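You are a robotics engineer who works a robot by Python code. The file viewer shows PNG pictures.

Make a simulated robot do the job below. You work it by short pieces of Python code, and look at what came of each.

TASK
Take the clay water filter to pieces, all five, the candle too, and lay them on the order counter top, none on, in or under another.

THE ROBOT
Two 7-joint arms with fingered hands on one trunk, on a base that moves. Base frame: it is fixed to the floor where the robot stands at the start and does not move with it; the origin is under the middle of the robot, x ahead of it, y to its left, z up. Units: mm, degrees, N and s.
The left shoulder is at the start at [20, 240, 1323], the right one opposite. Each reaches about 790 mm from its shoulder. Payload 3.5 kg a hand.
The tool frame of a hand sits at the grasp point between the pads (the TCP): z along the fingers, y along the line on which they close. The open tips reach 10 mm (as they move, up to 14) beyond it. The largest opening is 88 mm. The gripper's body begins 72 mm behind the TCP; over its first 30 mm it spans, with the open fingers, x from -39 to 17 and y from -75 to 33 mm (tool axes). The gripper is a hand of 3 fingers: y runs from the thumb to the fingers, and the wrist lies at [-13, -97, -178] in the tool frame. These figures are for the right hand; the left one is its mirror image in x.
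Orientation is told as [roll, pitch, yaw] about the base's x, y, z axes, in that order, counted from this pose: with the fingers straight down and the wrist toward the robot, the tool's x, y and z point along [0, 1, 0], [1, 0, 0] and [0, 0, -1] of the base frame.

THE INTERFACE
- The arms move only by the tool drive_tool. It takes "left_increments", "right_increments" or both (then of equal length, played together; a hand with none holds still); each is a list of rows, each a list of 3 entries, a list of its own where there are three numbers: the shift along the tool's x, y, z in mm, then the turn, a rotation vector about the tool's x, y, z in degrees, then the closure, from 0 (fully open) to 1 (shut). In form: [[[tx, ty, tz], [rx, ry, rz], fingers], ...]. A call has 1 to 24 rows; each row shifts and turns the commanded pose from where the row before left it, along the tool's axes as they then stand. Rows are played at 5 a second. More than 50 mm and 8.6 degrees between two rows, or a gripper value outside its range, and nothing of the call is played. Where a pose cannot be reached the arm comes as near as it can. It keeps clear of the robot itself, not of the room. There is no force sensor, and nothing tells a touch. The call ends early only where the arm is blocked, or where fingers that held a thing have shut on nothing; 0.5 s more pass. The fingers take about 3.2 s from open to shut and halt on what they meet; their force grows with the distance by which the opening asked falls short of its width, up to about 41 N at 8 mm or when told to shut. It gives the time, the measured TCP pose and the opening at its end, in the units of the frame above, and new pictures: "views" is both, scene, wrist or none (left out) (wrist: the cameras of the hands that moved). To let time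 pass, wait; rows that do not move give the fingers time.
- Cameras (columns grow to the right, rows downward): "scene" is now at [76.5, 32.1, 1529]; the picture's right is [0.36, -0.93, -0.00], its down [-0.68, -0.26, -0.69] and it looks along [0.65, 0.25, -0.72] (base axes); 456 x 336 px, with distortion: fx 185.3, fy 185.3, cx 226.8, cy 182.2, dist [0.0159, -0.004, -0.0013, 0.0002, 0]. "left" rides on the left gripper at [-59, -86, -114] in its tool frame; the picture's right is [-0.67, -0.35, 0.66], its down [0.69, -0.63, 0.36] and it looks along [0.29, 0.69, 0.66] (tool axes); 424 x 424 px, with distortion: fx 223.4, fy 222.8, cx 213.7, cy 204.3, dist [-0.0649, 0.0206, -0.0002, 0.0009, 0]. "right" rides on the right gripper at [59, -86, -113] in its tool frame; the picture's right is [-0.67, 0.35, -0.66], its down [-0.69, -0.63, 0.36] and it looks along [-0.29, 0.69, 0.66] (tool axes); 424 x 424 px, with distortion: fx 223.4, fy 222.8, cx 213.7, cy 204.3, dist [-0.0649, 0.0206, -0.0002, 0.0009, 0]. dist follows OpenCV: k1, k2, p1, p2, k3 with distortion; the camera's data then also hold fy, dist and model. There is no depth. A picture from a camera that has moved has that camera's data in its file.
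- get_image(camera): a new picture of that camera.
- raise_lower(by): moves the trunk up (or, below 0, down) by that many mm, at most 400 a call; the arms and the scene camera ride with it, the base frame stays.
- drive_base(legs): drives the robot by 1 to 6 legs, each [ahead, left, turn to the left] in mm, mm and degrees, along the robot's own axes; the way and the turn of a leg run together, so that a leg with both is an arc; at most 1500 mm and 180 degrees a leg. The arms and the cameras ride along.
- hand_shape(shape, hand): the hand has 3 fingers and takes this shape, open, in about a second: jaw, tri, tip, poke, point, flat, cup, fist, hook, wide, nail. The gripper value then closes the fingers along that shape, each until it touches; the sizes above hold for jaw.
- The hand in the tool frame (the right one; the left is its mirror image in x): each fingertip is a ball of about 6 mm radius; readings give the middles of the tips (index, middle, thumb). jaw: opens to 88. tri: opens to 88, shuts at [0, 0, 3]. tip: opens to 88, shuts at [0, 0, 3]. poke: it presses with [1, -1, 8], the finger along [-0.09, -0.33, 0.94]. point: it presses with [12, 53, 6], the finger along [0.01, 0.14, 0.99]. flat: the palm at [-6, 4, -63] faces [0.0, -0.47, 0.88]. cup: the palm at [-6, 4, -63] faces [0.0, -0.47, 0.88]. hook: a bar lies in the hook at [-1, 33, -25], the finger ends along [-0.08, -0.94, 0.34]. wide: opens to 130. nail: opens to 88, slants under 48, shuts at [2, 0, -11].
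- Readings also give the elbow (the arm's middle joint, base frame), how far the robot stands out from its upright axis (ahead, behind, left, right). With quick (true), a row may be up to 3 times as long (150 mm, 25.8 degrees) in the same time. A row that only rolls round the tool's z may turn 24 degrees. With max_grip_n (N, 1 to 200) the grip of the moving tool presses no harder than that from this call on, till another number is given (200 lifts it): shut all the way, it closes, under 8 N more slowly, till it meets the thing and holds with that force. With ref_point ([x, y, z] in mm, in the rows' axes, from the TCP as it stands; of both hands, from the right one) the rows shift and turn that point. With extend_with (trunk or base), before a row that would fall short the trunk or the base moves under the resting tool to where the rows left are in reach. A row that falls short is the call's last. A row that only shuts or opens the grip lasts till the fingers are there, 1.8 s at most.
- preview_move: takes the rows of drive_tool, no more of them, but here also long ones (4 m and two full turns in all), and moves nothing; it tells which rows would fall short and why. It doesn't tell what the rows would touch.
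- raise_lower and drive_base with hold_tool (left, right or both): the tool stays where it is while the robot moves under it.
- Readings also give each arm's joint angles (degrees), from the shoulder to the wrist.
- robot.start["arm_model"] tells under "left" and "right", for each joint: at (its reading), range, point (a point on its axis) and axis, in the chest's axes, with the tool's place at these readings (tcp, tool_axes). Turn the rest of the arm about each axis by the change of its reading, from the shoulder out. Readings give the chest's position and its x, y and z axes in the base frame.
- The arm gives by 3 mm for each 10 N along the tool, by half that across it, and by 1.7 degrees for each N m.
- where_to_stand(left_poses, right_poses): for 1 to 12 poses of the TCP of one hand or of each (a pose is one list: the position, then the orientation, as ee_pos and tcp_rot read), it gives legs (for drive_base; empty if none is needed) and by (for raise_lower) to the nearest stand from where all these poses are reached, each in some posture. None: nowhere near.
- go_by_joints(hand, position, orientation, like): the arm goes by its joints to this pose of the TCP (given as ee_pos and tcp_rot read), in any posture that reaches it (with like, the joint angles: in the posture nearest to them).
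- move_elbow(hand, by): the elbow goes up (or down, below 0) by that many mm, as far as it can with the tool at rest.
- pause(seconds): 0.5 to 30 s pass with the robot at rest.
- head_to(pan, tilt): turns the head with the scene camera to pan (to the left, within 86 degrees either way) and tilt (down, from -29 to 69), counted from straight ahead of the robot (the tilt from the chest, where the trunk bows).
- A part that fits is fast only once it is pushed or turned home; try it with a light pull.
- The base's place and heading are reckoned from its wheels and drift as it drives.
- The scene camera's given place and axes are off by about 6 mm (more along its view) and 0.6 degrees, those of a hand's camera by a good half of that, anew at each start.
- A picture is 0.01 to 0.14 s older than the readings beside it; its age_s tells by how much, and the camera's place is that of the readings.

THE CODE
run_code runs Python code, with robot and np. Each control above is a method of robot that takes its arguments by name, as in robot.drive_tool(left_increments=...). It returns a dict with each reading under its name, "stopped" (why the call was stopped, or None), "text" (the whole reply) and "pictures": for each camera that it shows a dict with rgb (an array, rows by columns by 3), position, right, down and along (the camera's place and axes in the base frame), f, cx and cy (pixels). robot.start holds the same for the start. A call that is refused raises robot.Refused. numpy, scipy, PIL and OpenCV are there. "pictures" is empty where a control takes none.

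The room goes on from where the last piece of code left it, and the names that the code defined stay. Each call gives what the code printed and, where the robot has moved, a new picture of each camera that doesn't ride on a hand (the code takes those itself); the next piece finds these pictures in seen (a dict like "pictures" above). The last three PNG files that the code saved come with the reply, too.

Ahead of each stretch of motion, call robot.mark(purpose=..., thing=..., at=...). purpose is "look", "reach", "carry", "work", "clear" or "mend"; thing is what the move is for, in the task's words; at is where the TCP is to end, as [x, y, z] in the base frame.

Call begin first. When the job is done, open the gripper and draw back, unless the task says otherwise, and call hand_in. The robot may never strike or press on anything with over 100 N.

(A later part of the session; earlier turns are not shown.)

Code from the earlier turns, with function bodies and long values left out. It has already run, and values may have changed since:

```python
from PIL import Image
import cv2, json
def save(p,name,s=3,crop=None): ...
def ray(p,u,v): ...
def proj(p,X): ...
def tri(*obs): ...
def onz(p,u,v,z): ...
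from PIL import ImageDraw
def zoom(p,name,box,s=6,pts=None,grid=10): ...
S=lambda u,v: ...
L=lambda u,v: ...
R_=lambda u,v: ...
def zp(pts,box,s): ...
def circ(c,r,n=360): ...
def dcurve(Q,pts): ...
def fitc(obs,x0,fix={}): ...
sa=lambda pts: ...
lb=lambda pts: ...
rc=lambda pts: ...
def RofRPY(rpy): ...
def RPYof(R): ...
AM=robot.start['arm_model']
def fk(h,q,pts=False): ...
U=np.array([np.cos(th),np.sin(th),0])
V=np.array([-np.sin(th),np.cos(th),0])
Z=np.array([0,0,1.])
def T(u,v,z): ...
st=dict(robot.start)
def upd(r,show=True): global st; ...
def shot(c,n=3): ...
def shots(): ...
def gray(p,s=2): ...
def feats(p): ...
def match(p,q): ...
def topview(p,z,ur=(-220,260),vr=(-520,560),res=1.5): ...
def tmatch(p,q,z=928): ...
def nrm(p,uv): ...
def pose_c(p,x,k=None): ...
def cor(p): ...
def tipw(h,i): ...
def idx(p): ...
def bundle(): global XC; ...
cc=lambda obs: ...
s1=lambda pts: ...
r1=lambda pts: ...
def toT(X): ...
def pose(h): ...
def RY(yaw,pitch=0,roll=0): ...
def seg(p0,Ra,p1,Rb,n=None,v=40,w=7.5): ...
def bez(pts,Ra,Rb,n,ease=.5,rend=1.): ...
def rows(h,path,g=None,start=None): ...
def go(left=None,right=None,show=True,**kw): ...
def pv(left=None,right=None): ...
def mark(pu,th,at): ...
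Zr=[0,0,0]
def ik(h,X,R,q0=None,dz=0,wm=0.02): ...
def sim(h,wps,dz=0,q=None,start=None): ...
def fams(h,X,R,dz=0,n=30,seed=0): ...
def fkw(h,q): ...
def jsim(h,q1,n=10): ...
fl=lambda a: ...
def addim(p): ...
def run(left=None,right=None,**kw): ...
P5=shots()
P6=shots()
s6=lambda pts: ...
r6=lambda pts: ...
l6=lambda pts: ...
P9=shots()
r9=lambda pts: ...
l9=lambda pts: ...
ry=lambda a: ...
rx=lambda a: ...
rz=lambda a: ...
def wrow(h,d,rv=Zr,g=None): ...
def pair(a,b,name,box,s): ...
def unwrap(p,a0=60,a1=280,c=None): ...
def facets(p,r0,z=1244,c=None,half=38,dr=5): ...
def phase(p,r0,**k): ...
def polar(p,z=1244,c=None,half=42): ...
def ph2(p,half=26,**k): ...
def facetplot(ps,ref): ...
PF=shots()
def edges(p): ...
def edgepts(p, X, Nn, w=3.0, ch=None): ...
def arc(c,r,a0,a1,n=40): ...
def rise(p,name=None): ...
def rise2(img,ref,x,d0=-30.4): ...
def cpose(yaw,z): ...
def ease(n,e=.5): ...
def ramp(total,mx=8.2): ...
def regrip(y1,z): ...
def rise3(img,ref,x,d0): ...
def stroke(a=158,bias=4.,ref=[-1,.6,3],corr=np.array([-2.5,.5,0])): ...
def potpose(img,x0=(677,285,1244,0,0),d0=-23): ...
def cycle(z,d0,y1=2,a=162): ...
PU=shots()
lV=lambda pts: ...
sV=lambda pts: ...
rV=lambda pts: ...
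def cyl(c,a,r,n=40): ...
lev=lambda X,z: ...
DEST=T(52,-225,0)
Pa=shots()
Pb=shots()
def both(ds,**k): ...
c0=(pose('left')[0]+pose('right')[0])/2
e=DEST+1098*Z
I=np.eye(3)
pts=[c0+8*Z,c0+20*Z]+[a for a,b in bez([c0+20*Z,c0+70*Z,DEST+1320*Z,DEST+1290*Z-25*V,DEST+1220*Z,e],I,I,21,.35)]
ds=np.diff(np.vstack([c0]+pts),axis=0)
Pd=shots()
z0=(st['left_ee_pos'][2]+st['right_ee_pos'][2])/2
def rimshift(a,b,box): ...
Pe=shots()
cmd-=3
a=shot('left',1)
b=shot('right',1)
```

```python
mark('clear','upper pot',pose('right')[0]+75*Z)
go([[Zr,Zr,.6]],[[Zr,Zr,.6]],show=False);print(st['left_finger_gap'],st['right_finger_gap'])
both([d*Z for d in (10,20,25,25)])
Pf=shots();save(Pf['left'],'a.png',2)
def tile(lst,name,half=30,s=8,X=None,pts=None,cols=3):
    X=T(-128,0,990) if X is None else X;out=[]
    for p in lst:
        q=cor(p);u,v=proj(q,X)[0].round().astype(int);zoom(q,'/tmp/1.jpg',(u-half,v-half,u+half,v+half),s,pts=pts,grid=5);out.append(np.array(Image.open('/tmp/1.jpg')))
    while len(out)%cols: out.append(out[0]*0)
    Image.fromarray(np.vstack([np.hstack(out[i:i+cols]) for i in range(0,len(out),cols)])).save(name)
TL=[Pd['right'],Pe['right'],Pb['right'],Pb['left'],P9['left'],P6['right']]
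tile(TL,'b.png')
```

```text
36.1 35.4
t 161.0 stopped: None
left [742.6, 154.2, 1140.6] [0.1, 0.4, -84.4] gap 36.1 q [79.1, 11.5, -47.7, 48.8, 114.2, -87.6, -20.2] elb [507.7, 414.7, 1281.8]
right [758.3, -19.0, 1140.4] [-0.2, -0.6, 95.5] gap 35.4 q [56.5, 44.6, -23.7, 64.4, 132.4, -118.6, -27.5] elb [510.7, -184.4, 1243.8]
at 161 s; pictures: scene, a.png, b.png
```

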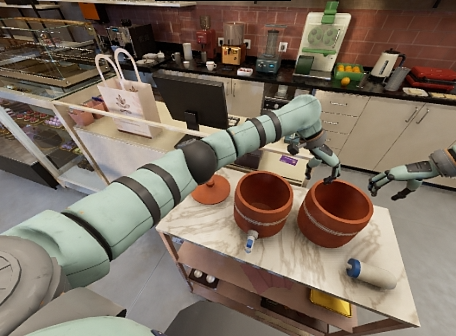

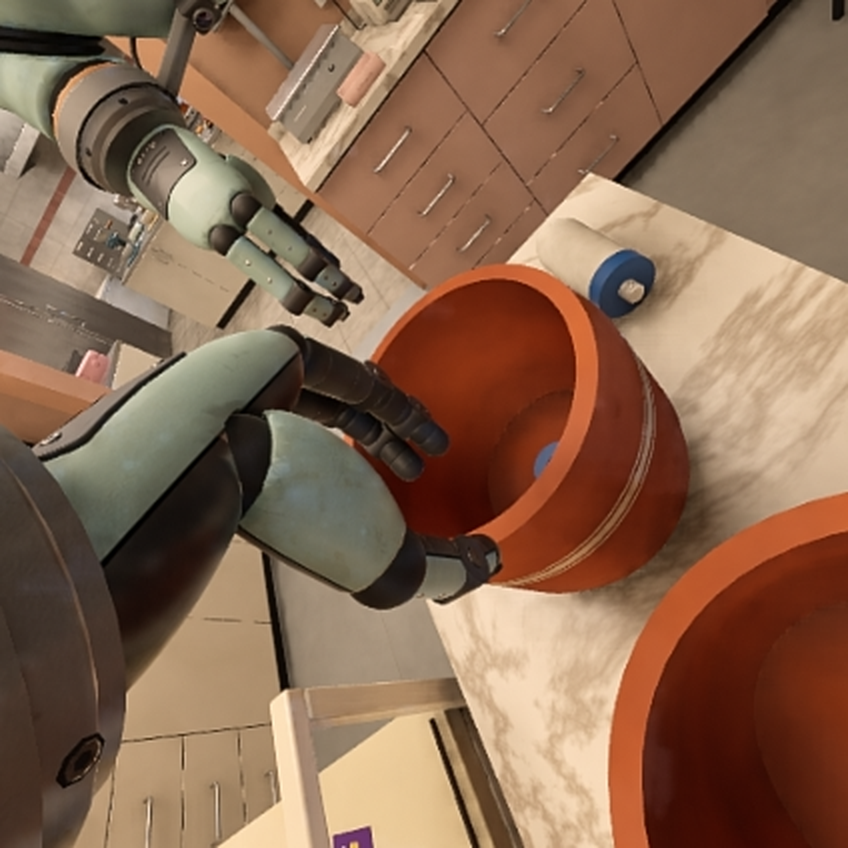

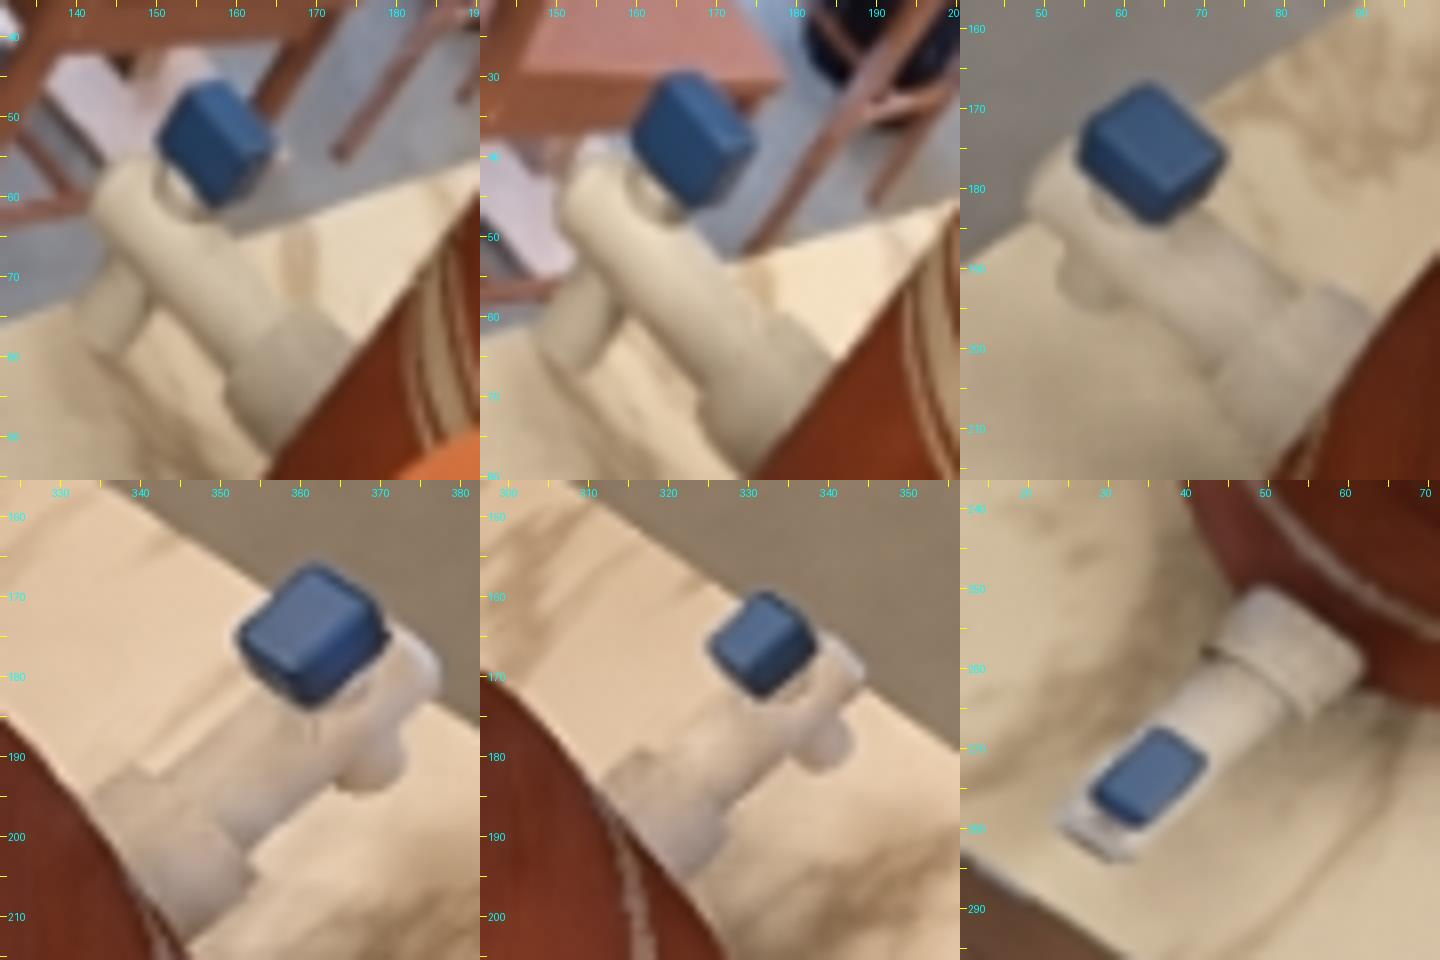

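```python
def tp(p,x,y,half=30,s=8,X=None):
    q=cor(p);u,v=proj(q,T(-128,0,990) if X is None else X)[0].round().astype(int);return (q,(x%480)/s+u-half-.5,(y%480)/s+v-half-.5)
b=tri(tp(TL[0],215,144),tp(TL[1],694,140),tp(TL[2],1151,154),tp(TL[3],312,635),tp(TL[4],763,644),tp(TL[5],1148,777));print('button',toT(b[0]),b[1])
b=tri(tp(TL[0],103,328),tp(TL[1],567,345),tp(TL[2],1088,283),tp(TL[3],375,764),tp(TL[4],826,746));print('spout end',toT(b[0]),b[1])
def tapmodel(z=973,v=0,ue=-162,uc=-113,r=11):
    return np.vstack([cyl(T(ue,v,z),U,r,24),cyl(T(uc,v,z),U,r,24),cyl(T(uc,v,z),U,18,30)])
tile(TL,'b.png',pts=tapmodel())
def RT(psi,ax=None):
    ax=U if ax is None else ax
    return np.array([Z,np.cross(ax,Z),ax]).T@rz(psi)
Xt=T(-140,0,973)
for h in ('left','right'):
    ps=(0,45,90,135,180) if h=='right' else (0,-45,-90,-135,-180)
    poses=[fl(Xt)+fl(RPYof(RT(a))) for a in (0,45,90,135,180)]+[fl(Xt-40*U)+fl(RPYof(RT(0)))]
    print(h,robot.where_to_stand(**{h+'_poses':poses})['text'])
print(toT(np.r_[st['robot x, y, heading'][:2],0]),toT(st['chest position']),st['trunk travel left (down, up)'])
zoom(PU['right'],'c.png',(0,0,424,200),3)
```

```text
button [-145.1   -0.  1000.4] [0.3, 1.1, 1.1, 0.4, 1.8, 0.8]
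spout end [-145.1    0.2  944.9] [0.9, 0.8, 1.1, 1.8, 1.7]
solution.py:74: UserWarning: Gimbal lock detected. Setting third angle to zero since it is not possible to uniquely determine all angles.
left legs: []
by: -100.0
right legs: [[0.0, 75.0, 0.0]]
by: -100.0
[-487.3  -54.7    0. ] [-507.4  -56.4 1321.7] [-395.0, 60.0]
at 161 s; pictures: scene, b.png, c.png
```

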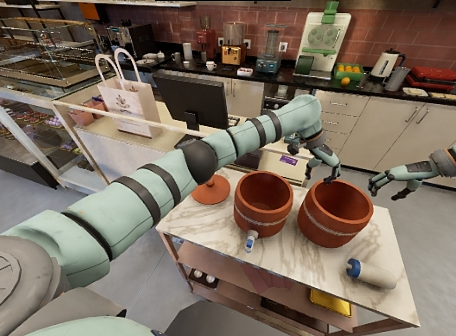

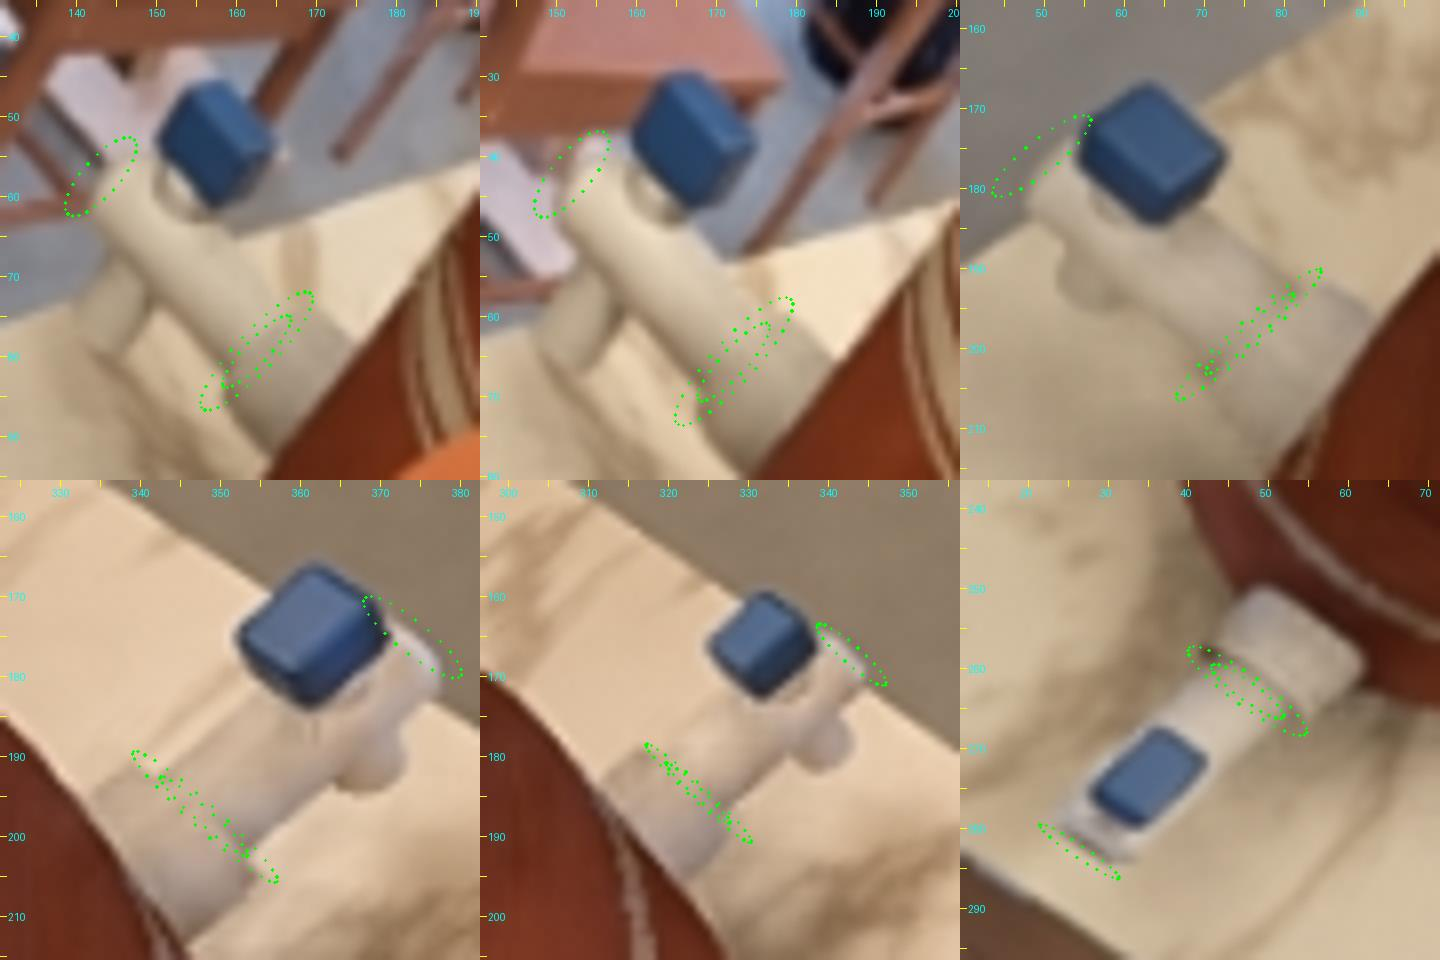

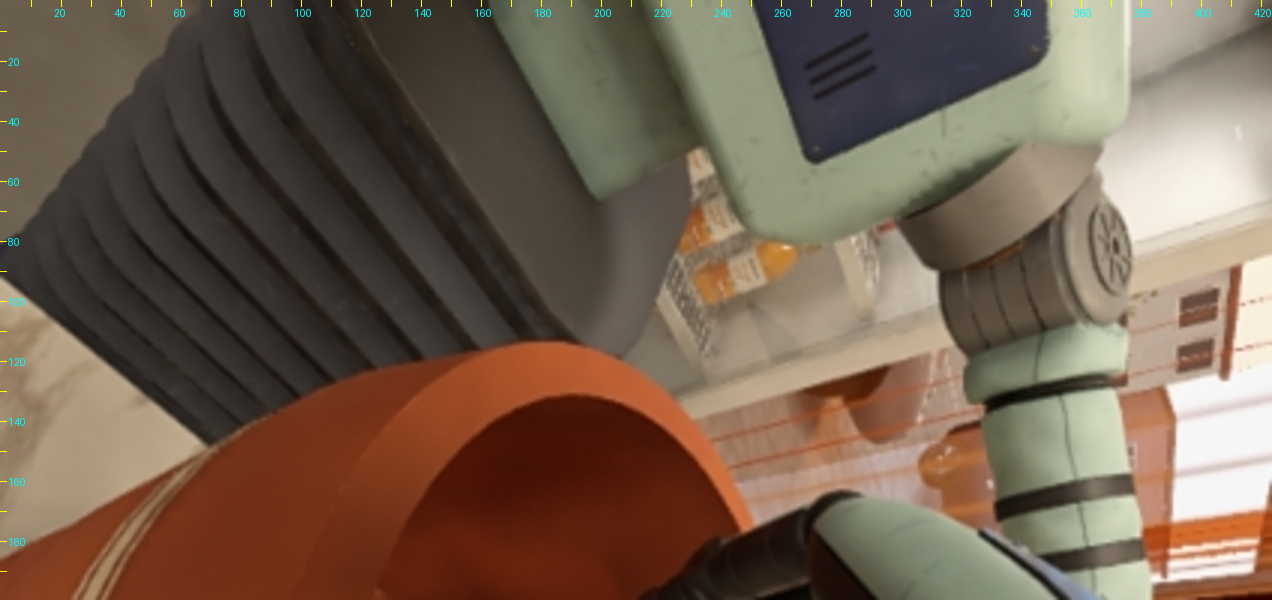

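```python
import warnings;warnings.filterwarnings('ignore')
tile(TL,'b.png',pts=tapmodel(970,0,-159,-111,10.5))
Xt=T(-140,0,970)
def trace(h,wps,sh,q=None,start=None,verbose=False):
    sh=sh[0]*U+sh[1]*V+sh[2]*Z
    p,R=start or pose(h);q=np.array(st[h+'_joint angles'] if q is None else q,float);rg=np.array(AM[h]['range']);out=[]
    for X,Rx in wps:
        X=X-sh;em=0
        for a,b in seg(p,R,X,Rx,v=60,w=15): q,e=ik(h,a,b,q);em=max(em,e)
        p,R=X,Rx;out.append((q,em,np.minimum(q-rg[:,0],rg[:,1]-q).min(),fk(h,q,True)[2][3]))
    return out
for h,shs in (('right',[(-150,100,-150),(-150,200,-150),(-150,250,0),(-100,250,-150),(-200,150,-250)]),('left',[(-150,0,-150),(-150,-100,-150),(-150,-150,0),(-200,-50,-250)])):
    for sh in shs:
        o=trace(h,[(T(-200,-100 if h=='right' else 100,1100),RY(40 if h=='right' else -40)),(Xt,RT(90))]+[(Xt,RT(a)) for a in (180,135,90,45,0)],sh)
        print(h,sh)
        for q,e,m,el in o[2:]: print('   ',q.round(),round(e,1),round(m),el.round())
```

```text
right (-150, 100, -150)
    [ 30.  38. -53. 115. -22. -35.  -6.] 0.0 29 [ 209. -394. -202.]
    [ 57.  43. -72. 120.  23. -71. -32.] 0.0 24 [ 296. -386. -100.]
    [  71.   33.  -81.  114.   55. -110.  -46.] 0.0 30 [ 340. -315.  -59.]
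    [  83.   19.  -96.  100.   86. -144.  -46.] 0.0 20 [ 357. -231.  -26.]
    [ 101.   -1. -127.   86.  114. -151.  -53.] 0.0 13 [ 336. -115.   23.]
right (-150, 200, -150)
    [ 14.  44. -32. 118.   3. -16. -42.] 0.0 26 [ 132. -434. -214.]
    [ 37.  56. -53. 126.  25. -57. -54.] 0.0 18 [ 213. -460. -125.]
    [  52.   48.  -65.  124.   46. -103.  -64.] 0.0 20 [ 277. -411. -103.]
    [  55.   35.  -72.  115.   58. -148.  -71.] 0.0 16 [ 301. -350. -128.]
    [  46.   27.  -73.  103.   36. -164. -103.] 0.0 0 [ 276. -325. -179.]
right (-150, 250, 0)
    [  5.  35. -30.  90. -13.  19. -55.] 0.0 54 [  91. -399. -252.]
    [ 19.  50. -52. 105.  -3. -28. -59.] 0.0 39 [ 150. -451. -190.]
    [ 31.  45. -64. 108.  14. -75. -76.] 0.0 36 [ 203. -423. -182.]
    [  34.   33.  -70.   97.   15. -111.  -92.] 0.0 47 [ 225. -366. -209.]
    [  36.   25.  -79.   79.    7. -131. -107.] 0.0 33 [ 233. -323. -222.]
right (-100, 250, -150)
    [  0.  51. -24. 126.   8.  -9. -49.] 0.0 18 [  66. -468. -199.]
    [ 21.  65. -42. 136.  24. -52. -58.] 0.0 8 [ 144. -500. -121.]
    [  38.   56.  -55.  137.   43. -105.  -69.] 0.0 7 [ 217. -457. -126.]
    [  37.   40.  -61.  129.   48. -151.  -80.] 0.0 13 [ 236. -395. -177.]
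    [  35.   35.  -69.  117.   24. -162. -110.] 0.0 2 [ 226. -376. -201.]
right (-200, 150, -250)
    [ 31.  36. -29. 117.  28. -36. -51.] 0.0 27 [ 218. -389. -199.]
    [ 51.  46. -44. 119.  47. -72. -60.] 0.0 25 [ 282. -406. -103.]
    [  69.   41.  -60.  114.   64. -110.  -66.] 0.0 30 [ 329. -358.  -43.]
    [  82.   33.  -79.  105.   81. -143.  -66.] 0.0 21 [ 354. -299.   -1.]
    [ 104.   20. -116.   97.  102. -153.  -67.] 0.0 11 [ 354. -208.   82.]
left (-150, 0, -150)
    [ 101.    1. -129.   89.  113. -149.  -53.] 0.0 15 [339. 119.  29.]
    [  99.   17. -112.  102.   88. -124.  -44.] 0.0 35 [358. 197.  48.]
    [  89.   35. -101.  116.   58.  -98.  -33.] 0.0 28 [353. 298.  32.]
    [ 72.  49. -90. 122.  19. -69. -14.] 0.0 22 [316. 386. -26.]
    [ 44.  48. -71. 117. -31. -45.  23.] 0.0 27 [ 248.  420. -134.]
left (-150, -100, -150)
    [  47.   30.  -74.  105.   38. -164. -101.] 0.0 0 [ 276.  336. -171.]
    [  40.   31.  -56.  116.   37. -140.  -94.] 0.0 24 [ 254.  348. -189.]
    [  33.   38.  -43.  125.   39. -106.  -86.] 0.0 19 [ 224.  390. -190.]
    [ 18.  40. -28. 125.  38. -62. -84.] 0.0 19 [ 158.  416. -214.]
    [  8.  36. -22. 117.  44. -18. -87.] 0.0 27 [ 106.  407. -241.]
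left (-150, -150, 0)
    [  44.   28.  -91.   80.   24. -139.  -93.] 0.0 25 [ 260.  328. -194.]
    [  43.   38.  -82.   98.   25. -113.  -80.] 0.0 46 [ 255.  375. -170.]
    [ 40.  51. -77. 108.  15. -74. -65.] 0.0 36 [ 229.  433. -141.]
    [ 23.  54. -57. 105. -11. -27. -46.] 0.0 39 [ 159.  461. -167.]
    [  4.  35. -28.  89. -18.  21. -51.] 0.0 55 [  87.  399. -250.]
left (-200, -50, -250)
    [ 104.   23. -117.  100.  101. -152.  -66.] 0.0 12 [354. 217.  86.]
    [ 101.   36. -101.  107.   84. -122.  -63.] 0.0 37 [349. 283.  91.]
    [ 90.  50. -86. 116.  66. -91. -56.] 0.0 28 [326. 367.  64.]
    [ 70.  60. -70. 121.  40. -58. -41.] 0.0 23 [285. 433.   2.]
    [ 38.  50. -41. 118.   9. -31. -22.] 0.0 26 [ 230.  435. -137.]
at 161 s; pictures: b.png
```

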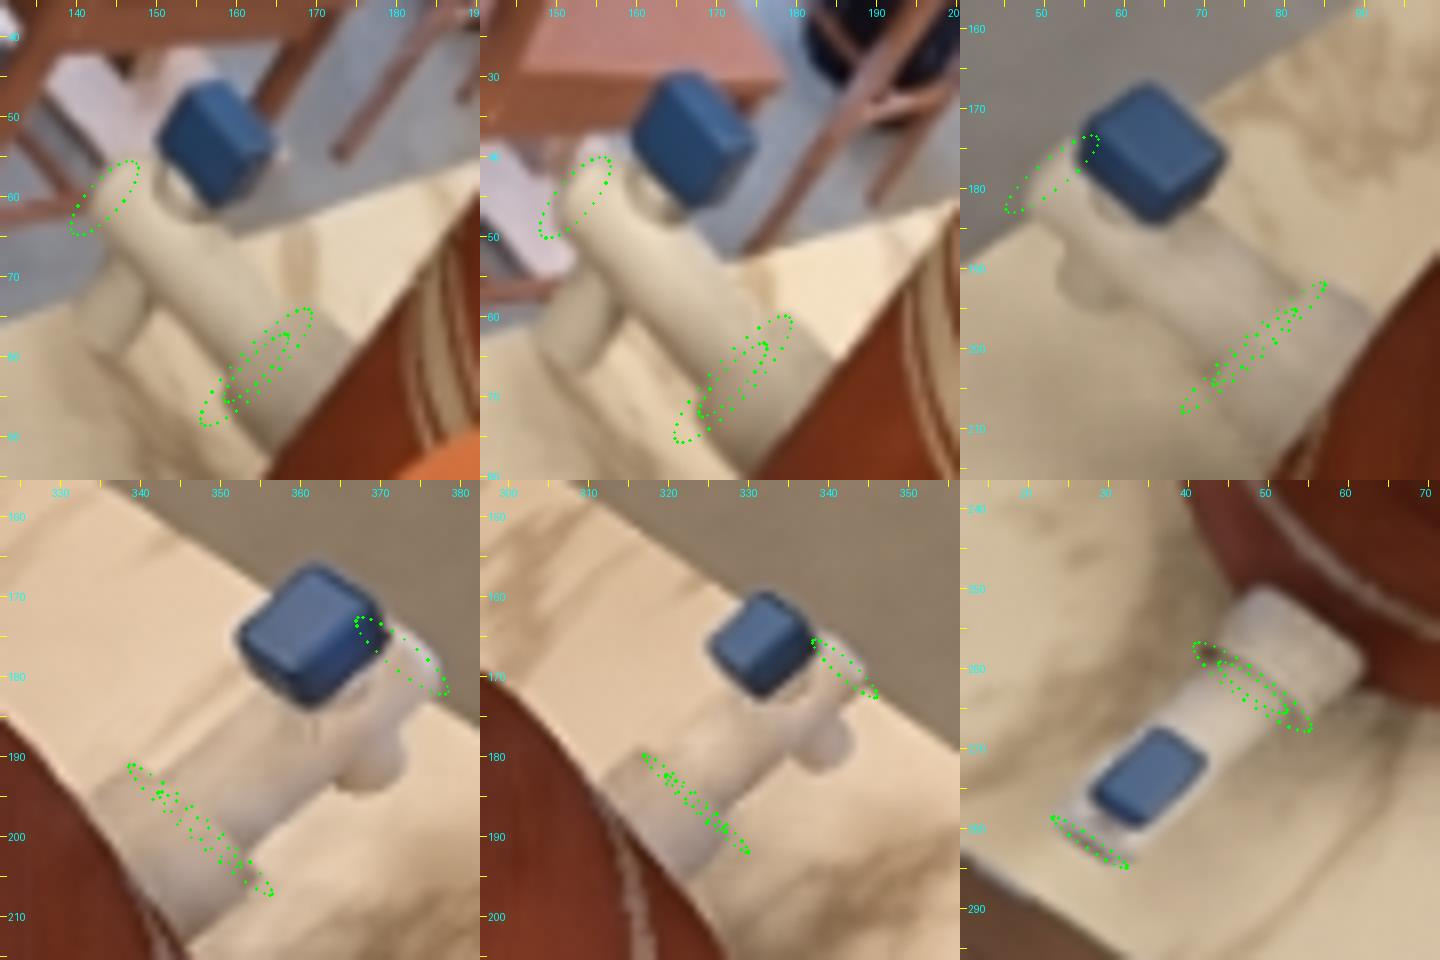

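```python
q=dict(cor(Pf['left']))
for du,dv in ((0,120),(0,145),(0,170),(-20,145),(-20,170),(-40,170)):
    q['position']=cor(Pf['left'])['position']+du*U+dv*V;tg=T(-83,0,970);o=q['position'];x=o+(tg-o)*(1094-o[2])/(tg[2]-o[2])
    print(du,dv,proj(q,tg).round(),proj(q,T(0,0,935)).round(),np.hypot(*toT(x)[:2]).round())
for sh in [(-150,170,0),(-150,170,-100),(-170,170,-150),(-170,200,-100)]:
    s=sh[0]*U+sh[1]*V+sh[2]*Z
    w=[(T(-230,-60,1040)-s,RT(150)),(Xt-s,RT(180))]+[(Xt-s,RT(a)) for a in (135,90,45,0,45,90,135,180,135,90,45,0,-10)]+[(Xt-s-50*U,RT(0))]
    print(sh);pv(right=rows('right',w))
    for q_,e,m,el in trace('right',[(a+s,b) for a,b in w[:6]],sh)[1:]: print('   ',q_.round(),round(e,1),round(m),el.round())
    for q_,e,m,el in trace('left',[(T(-43,74,1073),RY(-60))],sh): print(' L ',q_.round(),round(e,1),round(m),el.round())
```

```text
0 120 [[427. 212.]] [[363. 269.]] 58.0
0 145 [[403. 197.]] [[348. 253.]] 64.0
0 170 [[383. 183.]] [[334. 239.]] 71.0
-20 145 [[387. 210.]] [[335. 263.]] 71.0
-20 170 [[369. 196.]] [[322. 248.]] 77.0
-40 170 [[355. 208.]] [[311. 257.]] 84.0
(-150, 170, 0)
every row is in reach
right fingertips at the last pose, as now bent (base frame): [[659.0, 91.0, 974.0], [659.0, 91.0, 960.0], [654.0, 138.0, 969.0]]
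    [  11.   31.  -42.   91.   40.   13. -107.] 0.0 53 [ 122. -376. -258.]
    [   6.   19.  -29.  103.   20.  -39. -109.] 0.0 41 [  99. -324. -284.]
    [  11.   12.  -36.  101.    0.  -74. -113.] 0.0 35 [ 124. -284. -287.]
    [  18.    7.  -46.   88.  -17.  -97. -120.] 0.0 30 [ 154. -252. -280.]
    [  25.    5.  -57.   68.  -29. -114. -129.] 0.0 28 [ 182. -235. -268.]
 L  [ 72.  15. -53.  49.  95. -67.  -3.] 0.0 38 [349. 224. -65.]
(-150, 170, -100)
every row is in reach
right fingertips at the last pose, as now bent (base frame): [[659.0, 91.0, 1074.0], [659.0, 91.0, 1060.0], [654.0, 139.0, 1069.0]]
    [   5.   23.  -24.  110.   51.  -16. -108.] 0.0 34 [  95. -349. -277.]
    [  11.   19.  -24.  118.   30.  -62. -102.] 0.0 26 [ 123. -324. -278.]
    [  19.   15.  -35.  116.   18.  -98. -107.] 0.0 28 [ 168. -296. -269.]
    [  27.   13.  -48.  104.    5. -121. -117.] 0.0 36 [ 198. -275. -257.]
    [  33.   15.  -62.   91.   -6. -134. -131.] 0.0 30 [ 223. -277. -241.]
 L  [ 81.  19. -51.  54. 102. -78.   6.] 0.0 42 [359. 232. -14.]
(-170, 170, -150)
every row is in reach
right fingertips at the last pose, as now bent (base frame): [[680.0, 93.0, 1124.0], [680.0, 93.0, 1110.0], [674.0, 141.0, 1119.0]]
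    [   9.   18.  -17.  113.   52.  -30. -103.] 0.0 31 [ 117. -325. -280.]
    [ 18.  20. -22. 119.  37. -72. -97.] 0.0 25 [ 165. -325. -263.]
    [  29.   18.  -34.  116.   29. -108. -101.] 0.0 28 [ 214. -302. -242.]
    [  36.   16.  -48.  106.   19. -131. -112.] 0.0 33 [ 241. -281. -227.]
    [  41.   18.  -63.   95.    8. -142. -129.] 0.0 22 [ 260. -285. -209.]
 L  [ 89.  16. -49.  40. 107. -82.   1.] 0.0 38 [359. 202.  26.]
(-170, 200, -100)
every row is in reach
right fingertips at the last pose, as now bent (base frame): [[682.0, 63.0, 1074.0], [682.0, 63.0, 1060.0], [677.0, 111.0, 1069.0]]
    [   5.   20.  -16.  106.   75.  -24. -130.] 0.0 38 [  96. -337. -281.]
    [  10.   15.  -16.  115.   39.  -62. -114.] 0.0 29 [ 121. -311. -283.]
    [  18.   14.  -28.  114.   18.  -93. -116.] 0.0 30 [ 161. -296. -272.]
    [  25.   15.  -43.  104.    2. -113. -124.] 0.0 38 [ 194. -288. -258.]
    [  32.   18.  -59.   91.  -10. -126. -136.] 0.0 36 [ 222. -296. -238.]
 L  [ 87.  10. -50.  33. 104. -75.  -4.] 0.0 31 [354. 172.   6.]
at 161 s; pictures: scene
```

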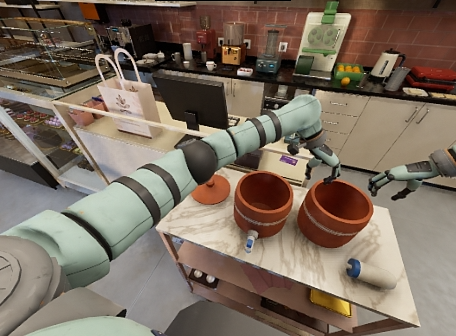

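```python
ob=[toT(onz(cor(Pa['right']),u/2,v/2,0)) for u,v in ((60,212),(183,232),(265,204))];print(ob)
assert min(o[1] for o in ob)>700
mark('reach','tap',pose('right')[0]+155*V)
r=upd(robot.drive_base(legs=[[0,150,0]]))
print(toT(np.r_[st['robot x, y, heading'][:2],0]),st['robot x, y, heading'],toT(st['left_ee_pos']),toT(st['right_ee_pos']))
Pg=shots();save(Pg['left'],'a.png',2);save(Pg['right'],'b.png',2)
def bright(p,g=.55):
    q=dict(p);q['rgb']=(255*(p['rgb']/255.)**g).astype(np.uint8);return q
zoom(bright(Pg['left']),'c.png',(230,110,424,340),4)
```

```text
[array([-872.3,  718.7,    0. ]), array([-660.9, 1011.3,    0. ]), array([-621.2, 1452.2,    0. ])]
t 162.9 stopped: None
left [727.8, 304.0, 1139.8] [0.0, 0.2, -84.4] gap 36.1 q [79.1, 11.5, -47.6, 48.7, 114.2, -87.6, -20.2] elb [489.3, 564.3, 1282.1]
right [744.9, 133.3, 1141.0] [-0.1, -0.4, 95.5] gap 35.4 q [56.5, 44.7, -23.7, 64.5, 132.5, -118.7, -27.4] elb [493.6, -36.5, 1242.2]
[-485.2   99.     0. ] [184.3, 337.3, 5.7] [  52.5   12.8 1139.8] [  52.9 -158.7 1141. ]
at 163 s; pictures: scene, a.png, b.png, c.png
```

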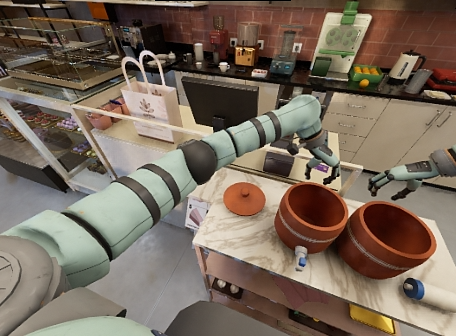

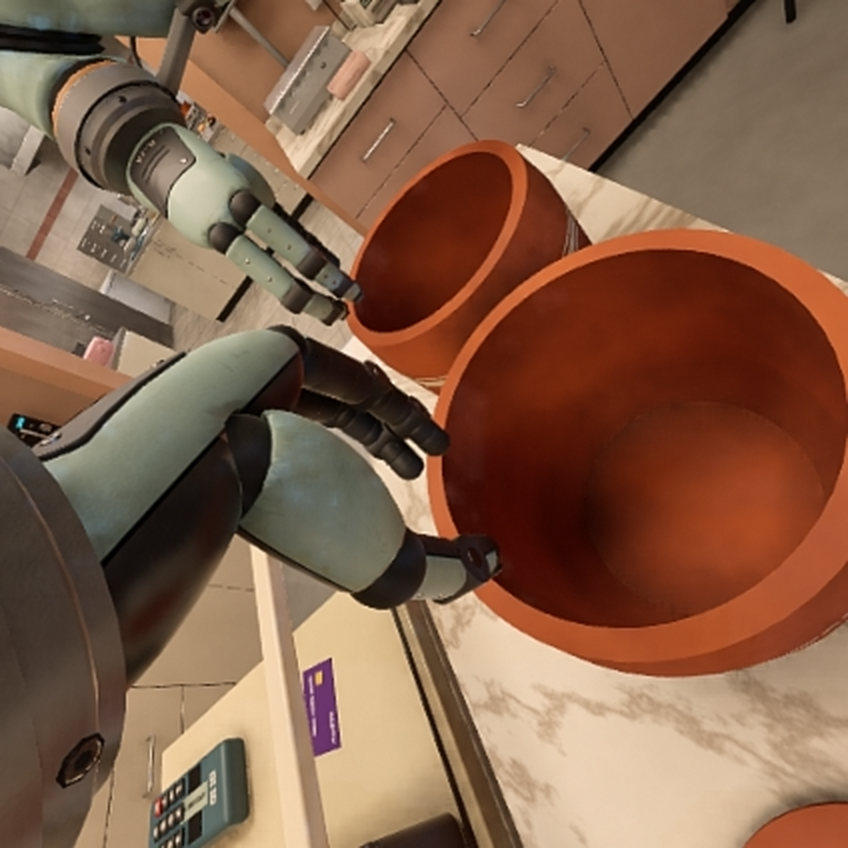

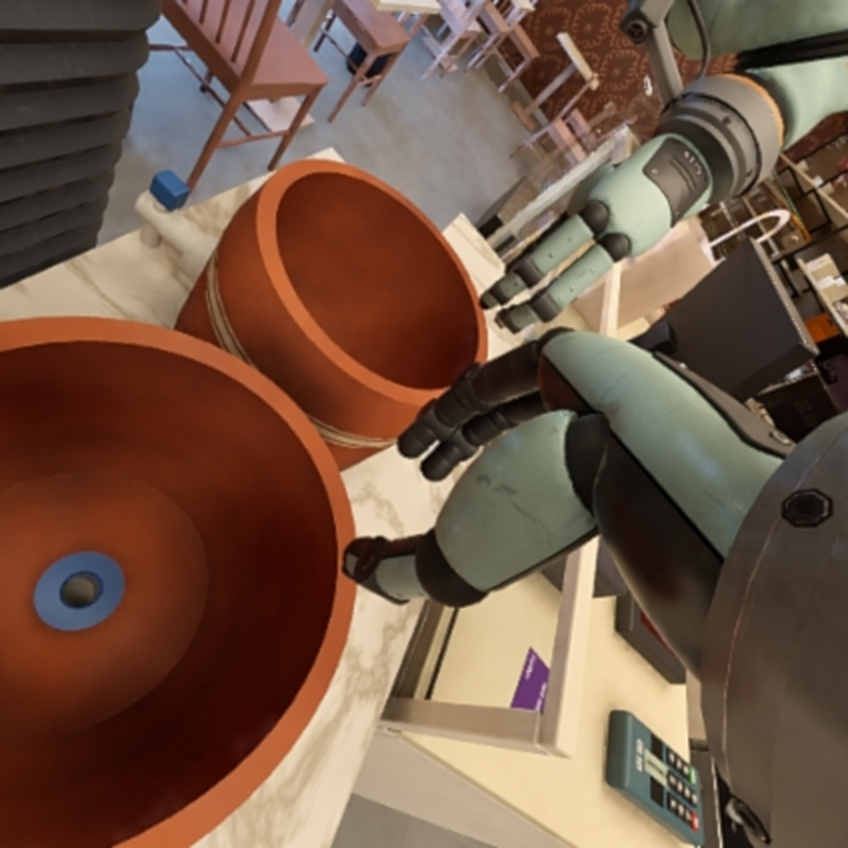

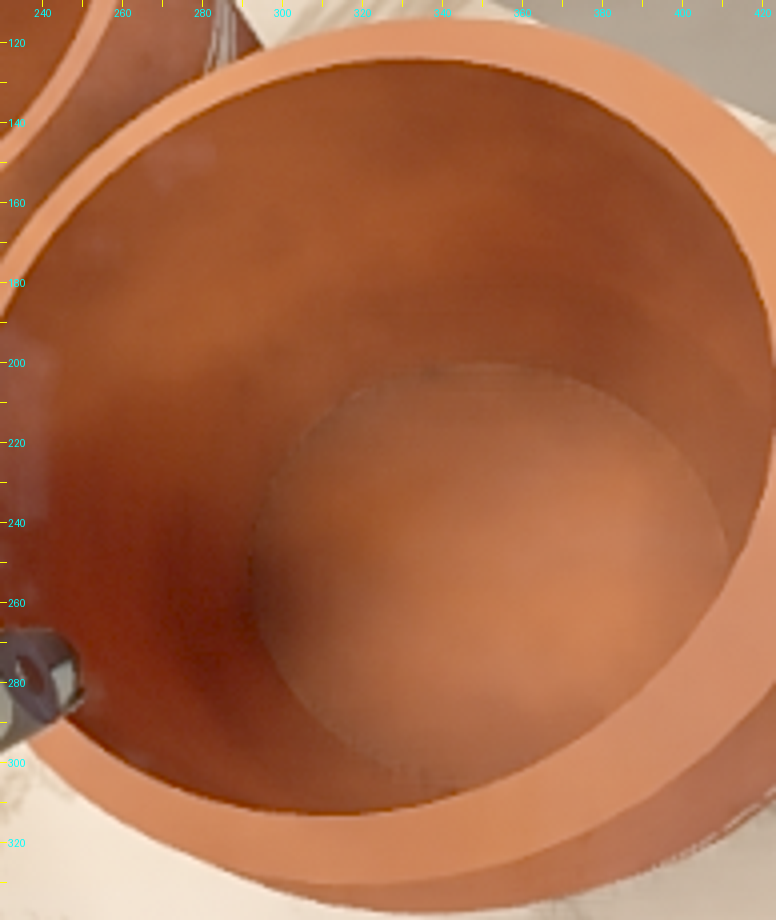

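```python
pts=np.array([T(u,v,0) for u in np.arange(-900,-690,30) for v in np.arange(-150,390,30)])
zoom(cor(Pa['right']),'a.png',(0,0,424,424),2,pts=pts);zoom(cor(PF['right']),'b.png',(0,0,424,424),2,pts=pts);zoom(cor(Pd['right']),'c.png',(0,0,424,424),2,pts=pts)
```

```text
at 163 s; pictures: a.png, b.png, c.png
```

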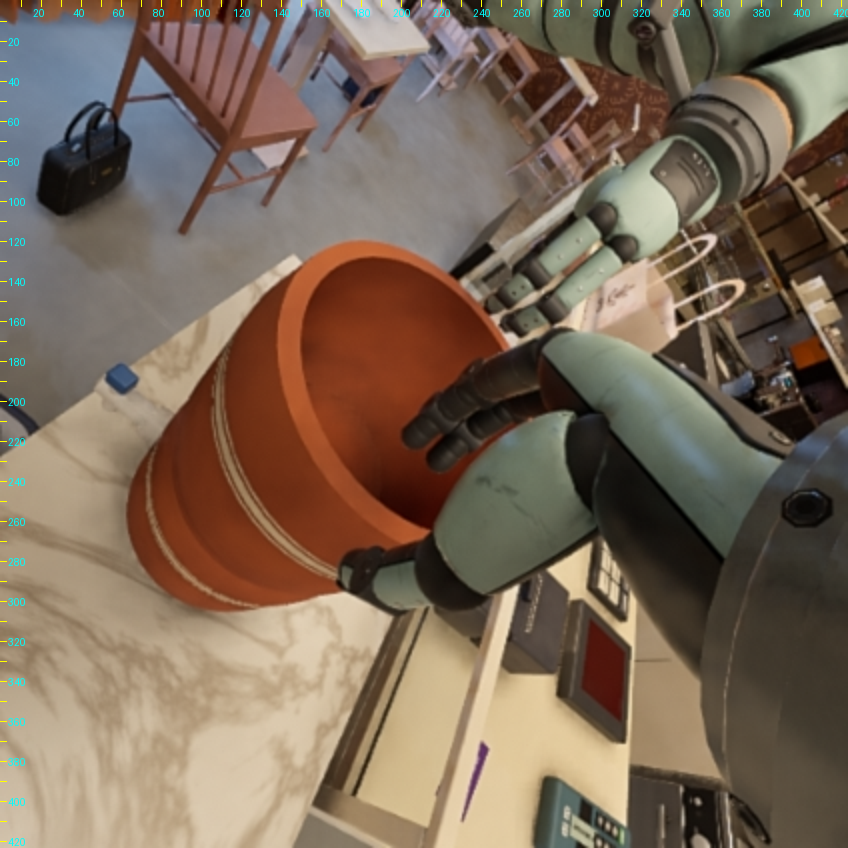

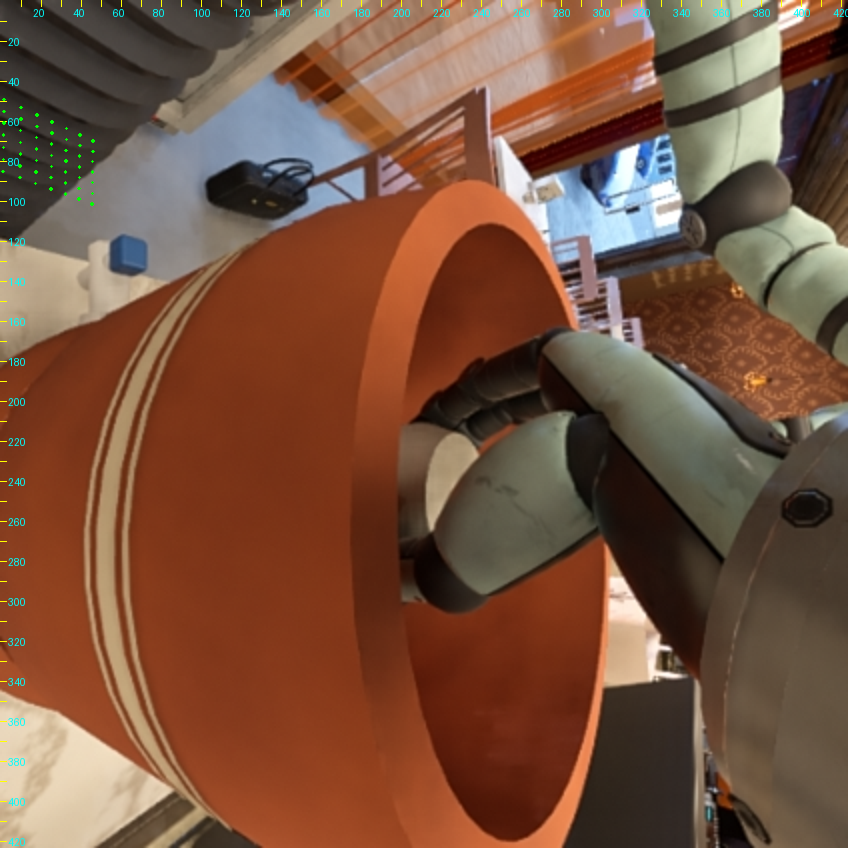

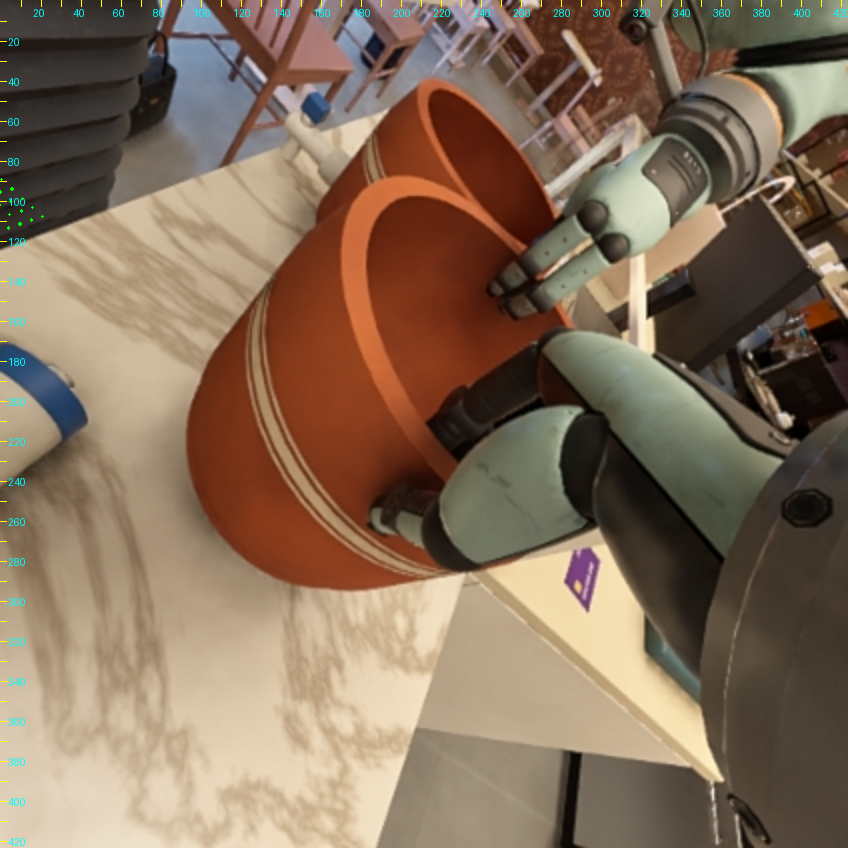

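```python
mark('reach','tap',Xt)
upd(robot.drive_base(legs=[[-150,15,0]]),False)
r=upd(robot.raise_lower(by=-100,hold_tool='both'))
print(toT(np.r_[st['robot x, y, heading'][:2],0]),st['robot x, y, heading'],toT(st['left_ee_pos']),toT(st['right_ee_pos']),toT(st['chest position']),st['chest axes'])
Ph=shots()
pts=np.vstack([tapmodel(970,0,-159,-109.5,10),circ(T(0,0,1094),77.2,60),circ(T(0,0,1094),87,60)])
zoom(cor(Ph['left']),'a.png',(0,0,424,424),2,pts=pts);zoom(cor(Ph['right']),'b.png',(0,0,424,424),2,pts=pts)
tile([Ph['left'],Ph['right'],Ph['scene']],'c.png',half=35,s=7,pts=pts)
```

```text
t 167.1 stopped: None
left [577.7, 302.1, 1140.5] [0.1, 0.4, -84.4] gap 36.1 q [90.7, 17.3, -45.3, 55.6, 122.2, -96.8, -7.0] elb [365.3, 571.5, 1234.1]
right [594.7, 130.9, 1141.7] [-0.2, -0.6, 95.6] gap 35.4 q [68.8, 53.3, -26.4, 69.5, 146.8, -125.6, -13.8] elb [369.1, -48.8, 1196.8]
[-637.8  111.4    0. ] [31.2, 334.7, 5.8] [ -97.1   25.6 1140.5] [ -96.9 -146.4 1141.7] [-639.5  107.6 1217.2] [[0.9924, 0.0991, -0.0729], [-0.0993, 0.9951, 0.0012], [0.0726, 0.006, 0.9973]]
at 167 s; pictures: scene, a.png, b.png, c.png
```

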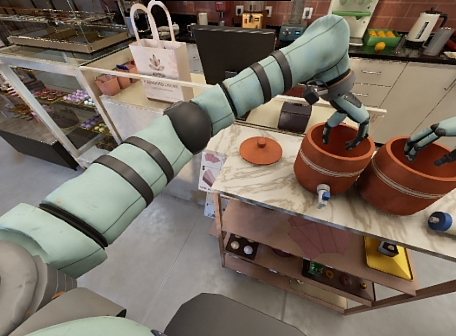

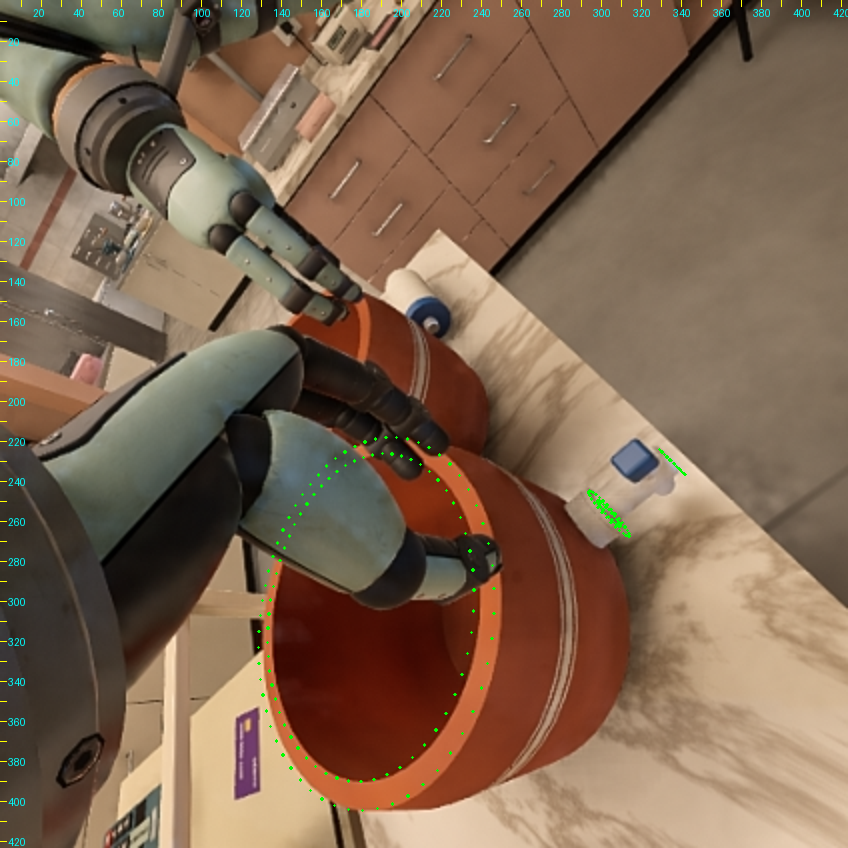

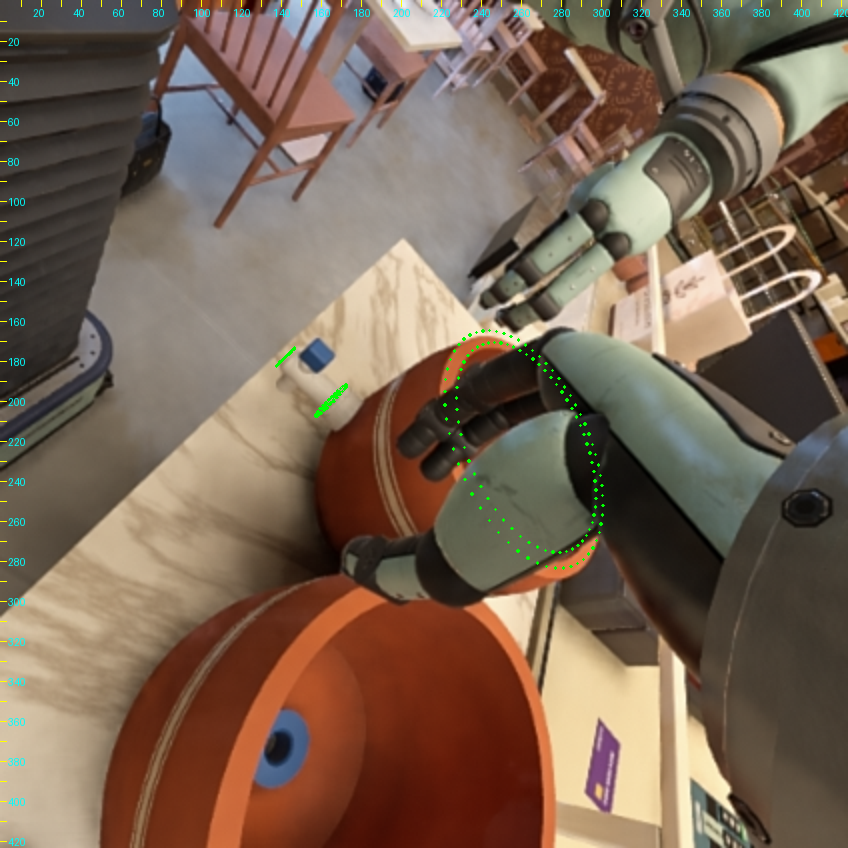

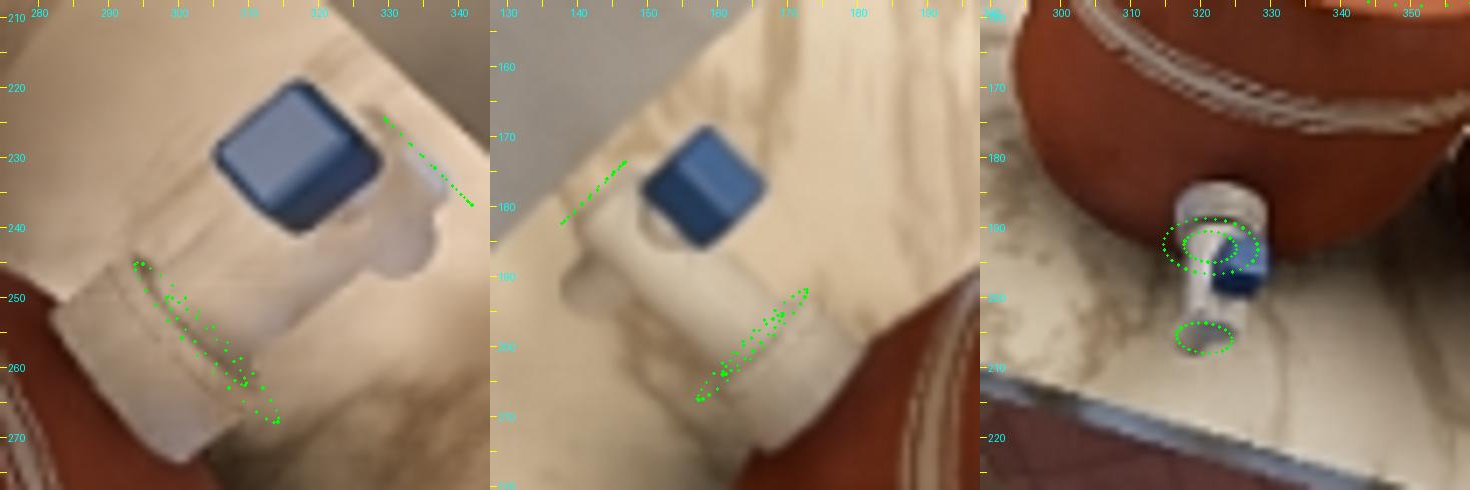

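```python
def sideview(p,X,R,x0,name):
    p=cor(p);yy=np.arange(-80,80,.25);zz=np.arange(-100,25,.25)
    Gd=X+x0*R[:,0]+yy[None,:,None]*R[:,1]+zz[:,None,None]*R[:,2]
    uv=proj(p,Gd.reshape(-1,3)).reshape(len(zz),len(yy),2).astype(np.float32)
    im=Image.fromarray(cv2.remap(bright(p,.7)['rgb'],uv[...,0],uv[...,1],cv2.INTER_CUBIC));d=ImageDraw.Draw(im)
    for y in range(-70,80,10):
        for z in range(-90,25,10): d.point([((y+80)*4+i,(z+100)*4+j) for i in (0,1) for j in (0,1)],fill='yellow')
        d.text(((y+80)*4-6,2),str(y),fill='cyan')
    for z in range(-90,25,10): d.text((2,(z+100)*4-5),str(z),fill='cyan')
    return np.array(im)
Image.fromarray(np.hstack([sideview(P5['right'],np.array([675.8,285.2,1340.]),RofRPY([0,-.4,-39.4]),-6,''),sideview(PU['left'],np.array([673,283.2,1226.7]),RofRPY([-19.9,.4,169.8]),-9,'')])).save('a.png')
lh=lambda pts:(Ph['left'],zp(pts,(0,0),2))
print('edge',[toT(onz(cor(Ph['left']),u/2,v/2,921)) for u,v in ((600,375),(760,525))],[toT(onz(cor(Ph['right']),u/2,v/2,921)) for u,v in ((403,238),(130,490))])
lg=lambda pts:(Pg['left'],zp(pts,(230,110),4))
print('lower rim',fitc(cc([lg([(20,280),(170,125),(410,58),(640,130),(772,370),(730,560),(550,755),(330,815),(100,745)]),(Pg['right'],zp([(275,220),(285,275),(340,350),(430,388),(478,345),(455,270),(390,200),(320,171),(288,182)],(0,0),2))]),[677,286,1093,77]))
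b=tri(tp(Ph['left'],297,156,35,7),(lambda q:(q[0],q[1],q[2]))(tp(Ph['right'],703-490,188,35,7)));print('button',toT(b[0]),b[1])
```

```text
edge [array([-168.7, -112.7,  921. ]), array([-169.4,   46.1,  921. ])] [array([-166.9,  337. ,  921. ]), array([-167. , -133.2,  921. ])]
lower rim (array([ 678.8,  285.3, 1088.6,   79.2]), np.float64(1.06))
button [-144.2   -2.6  999.8] [0.7, 0.7]
at 167 s; pictures: a.png
```

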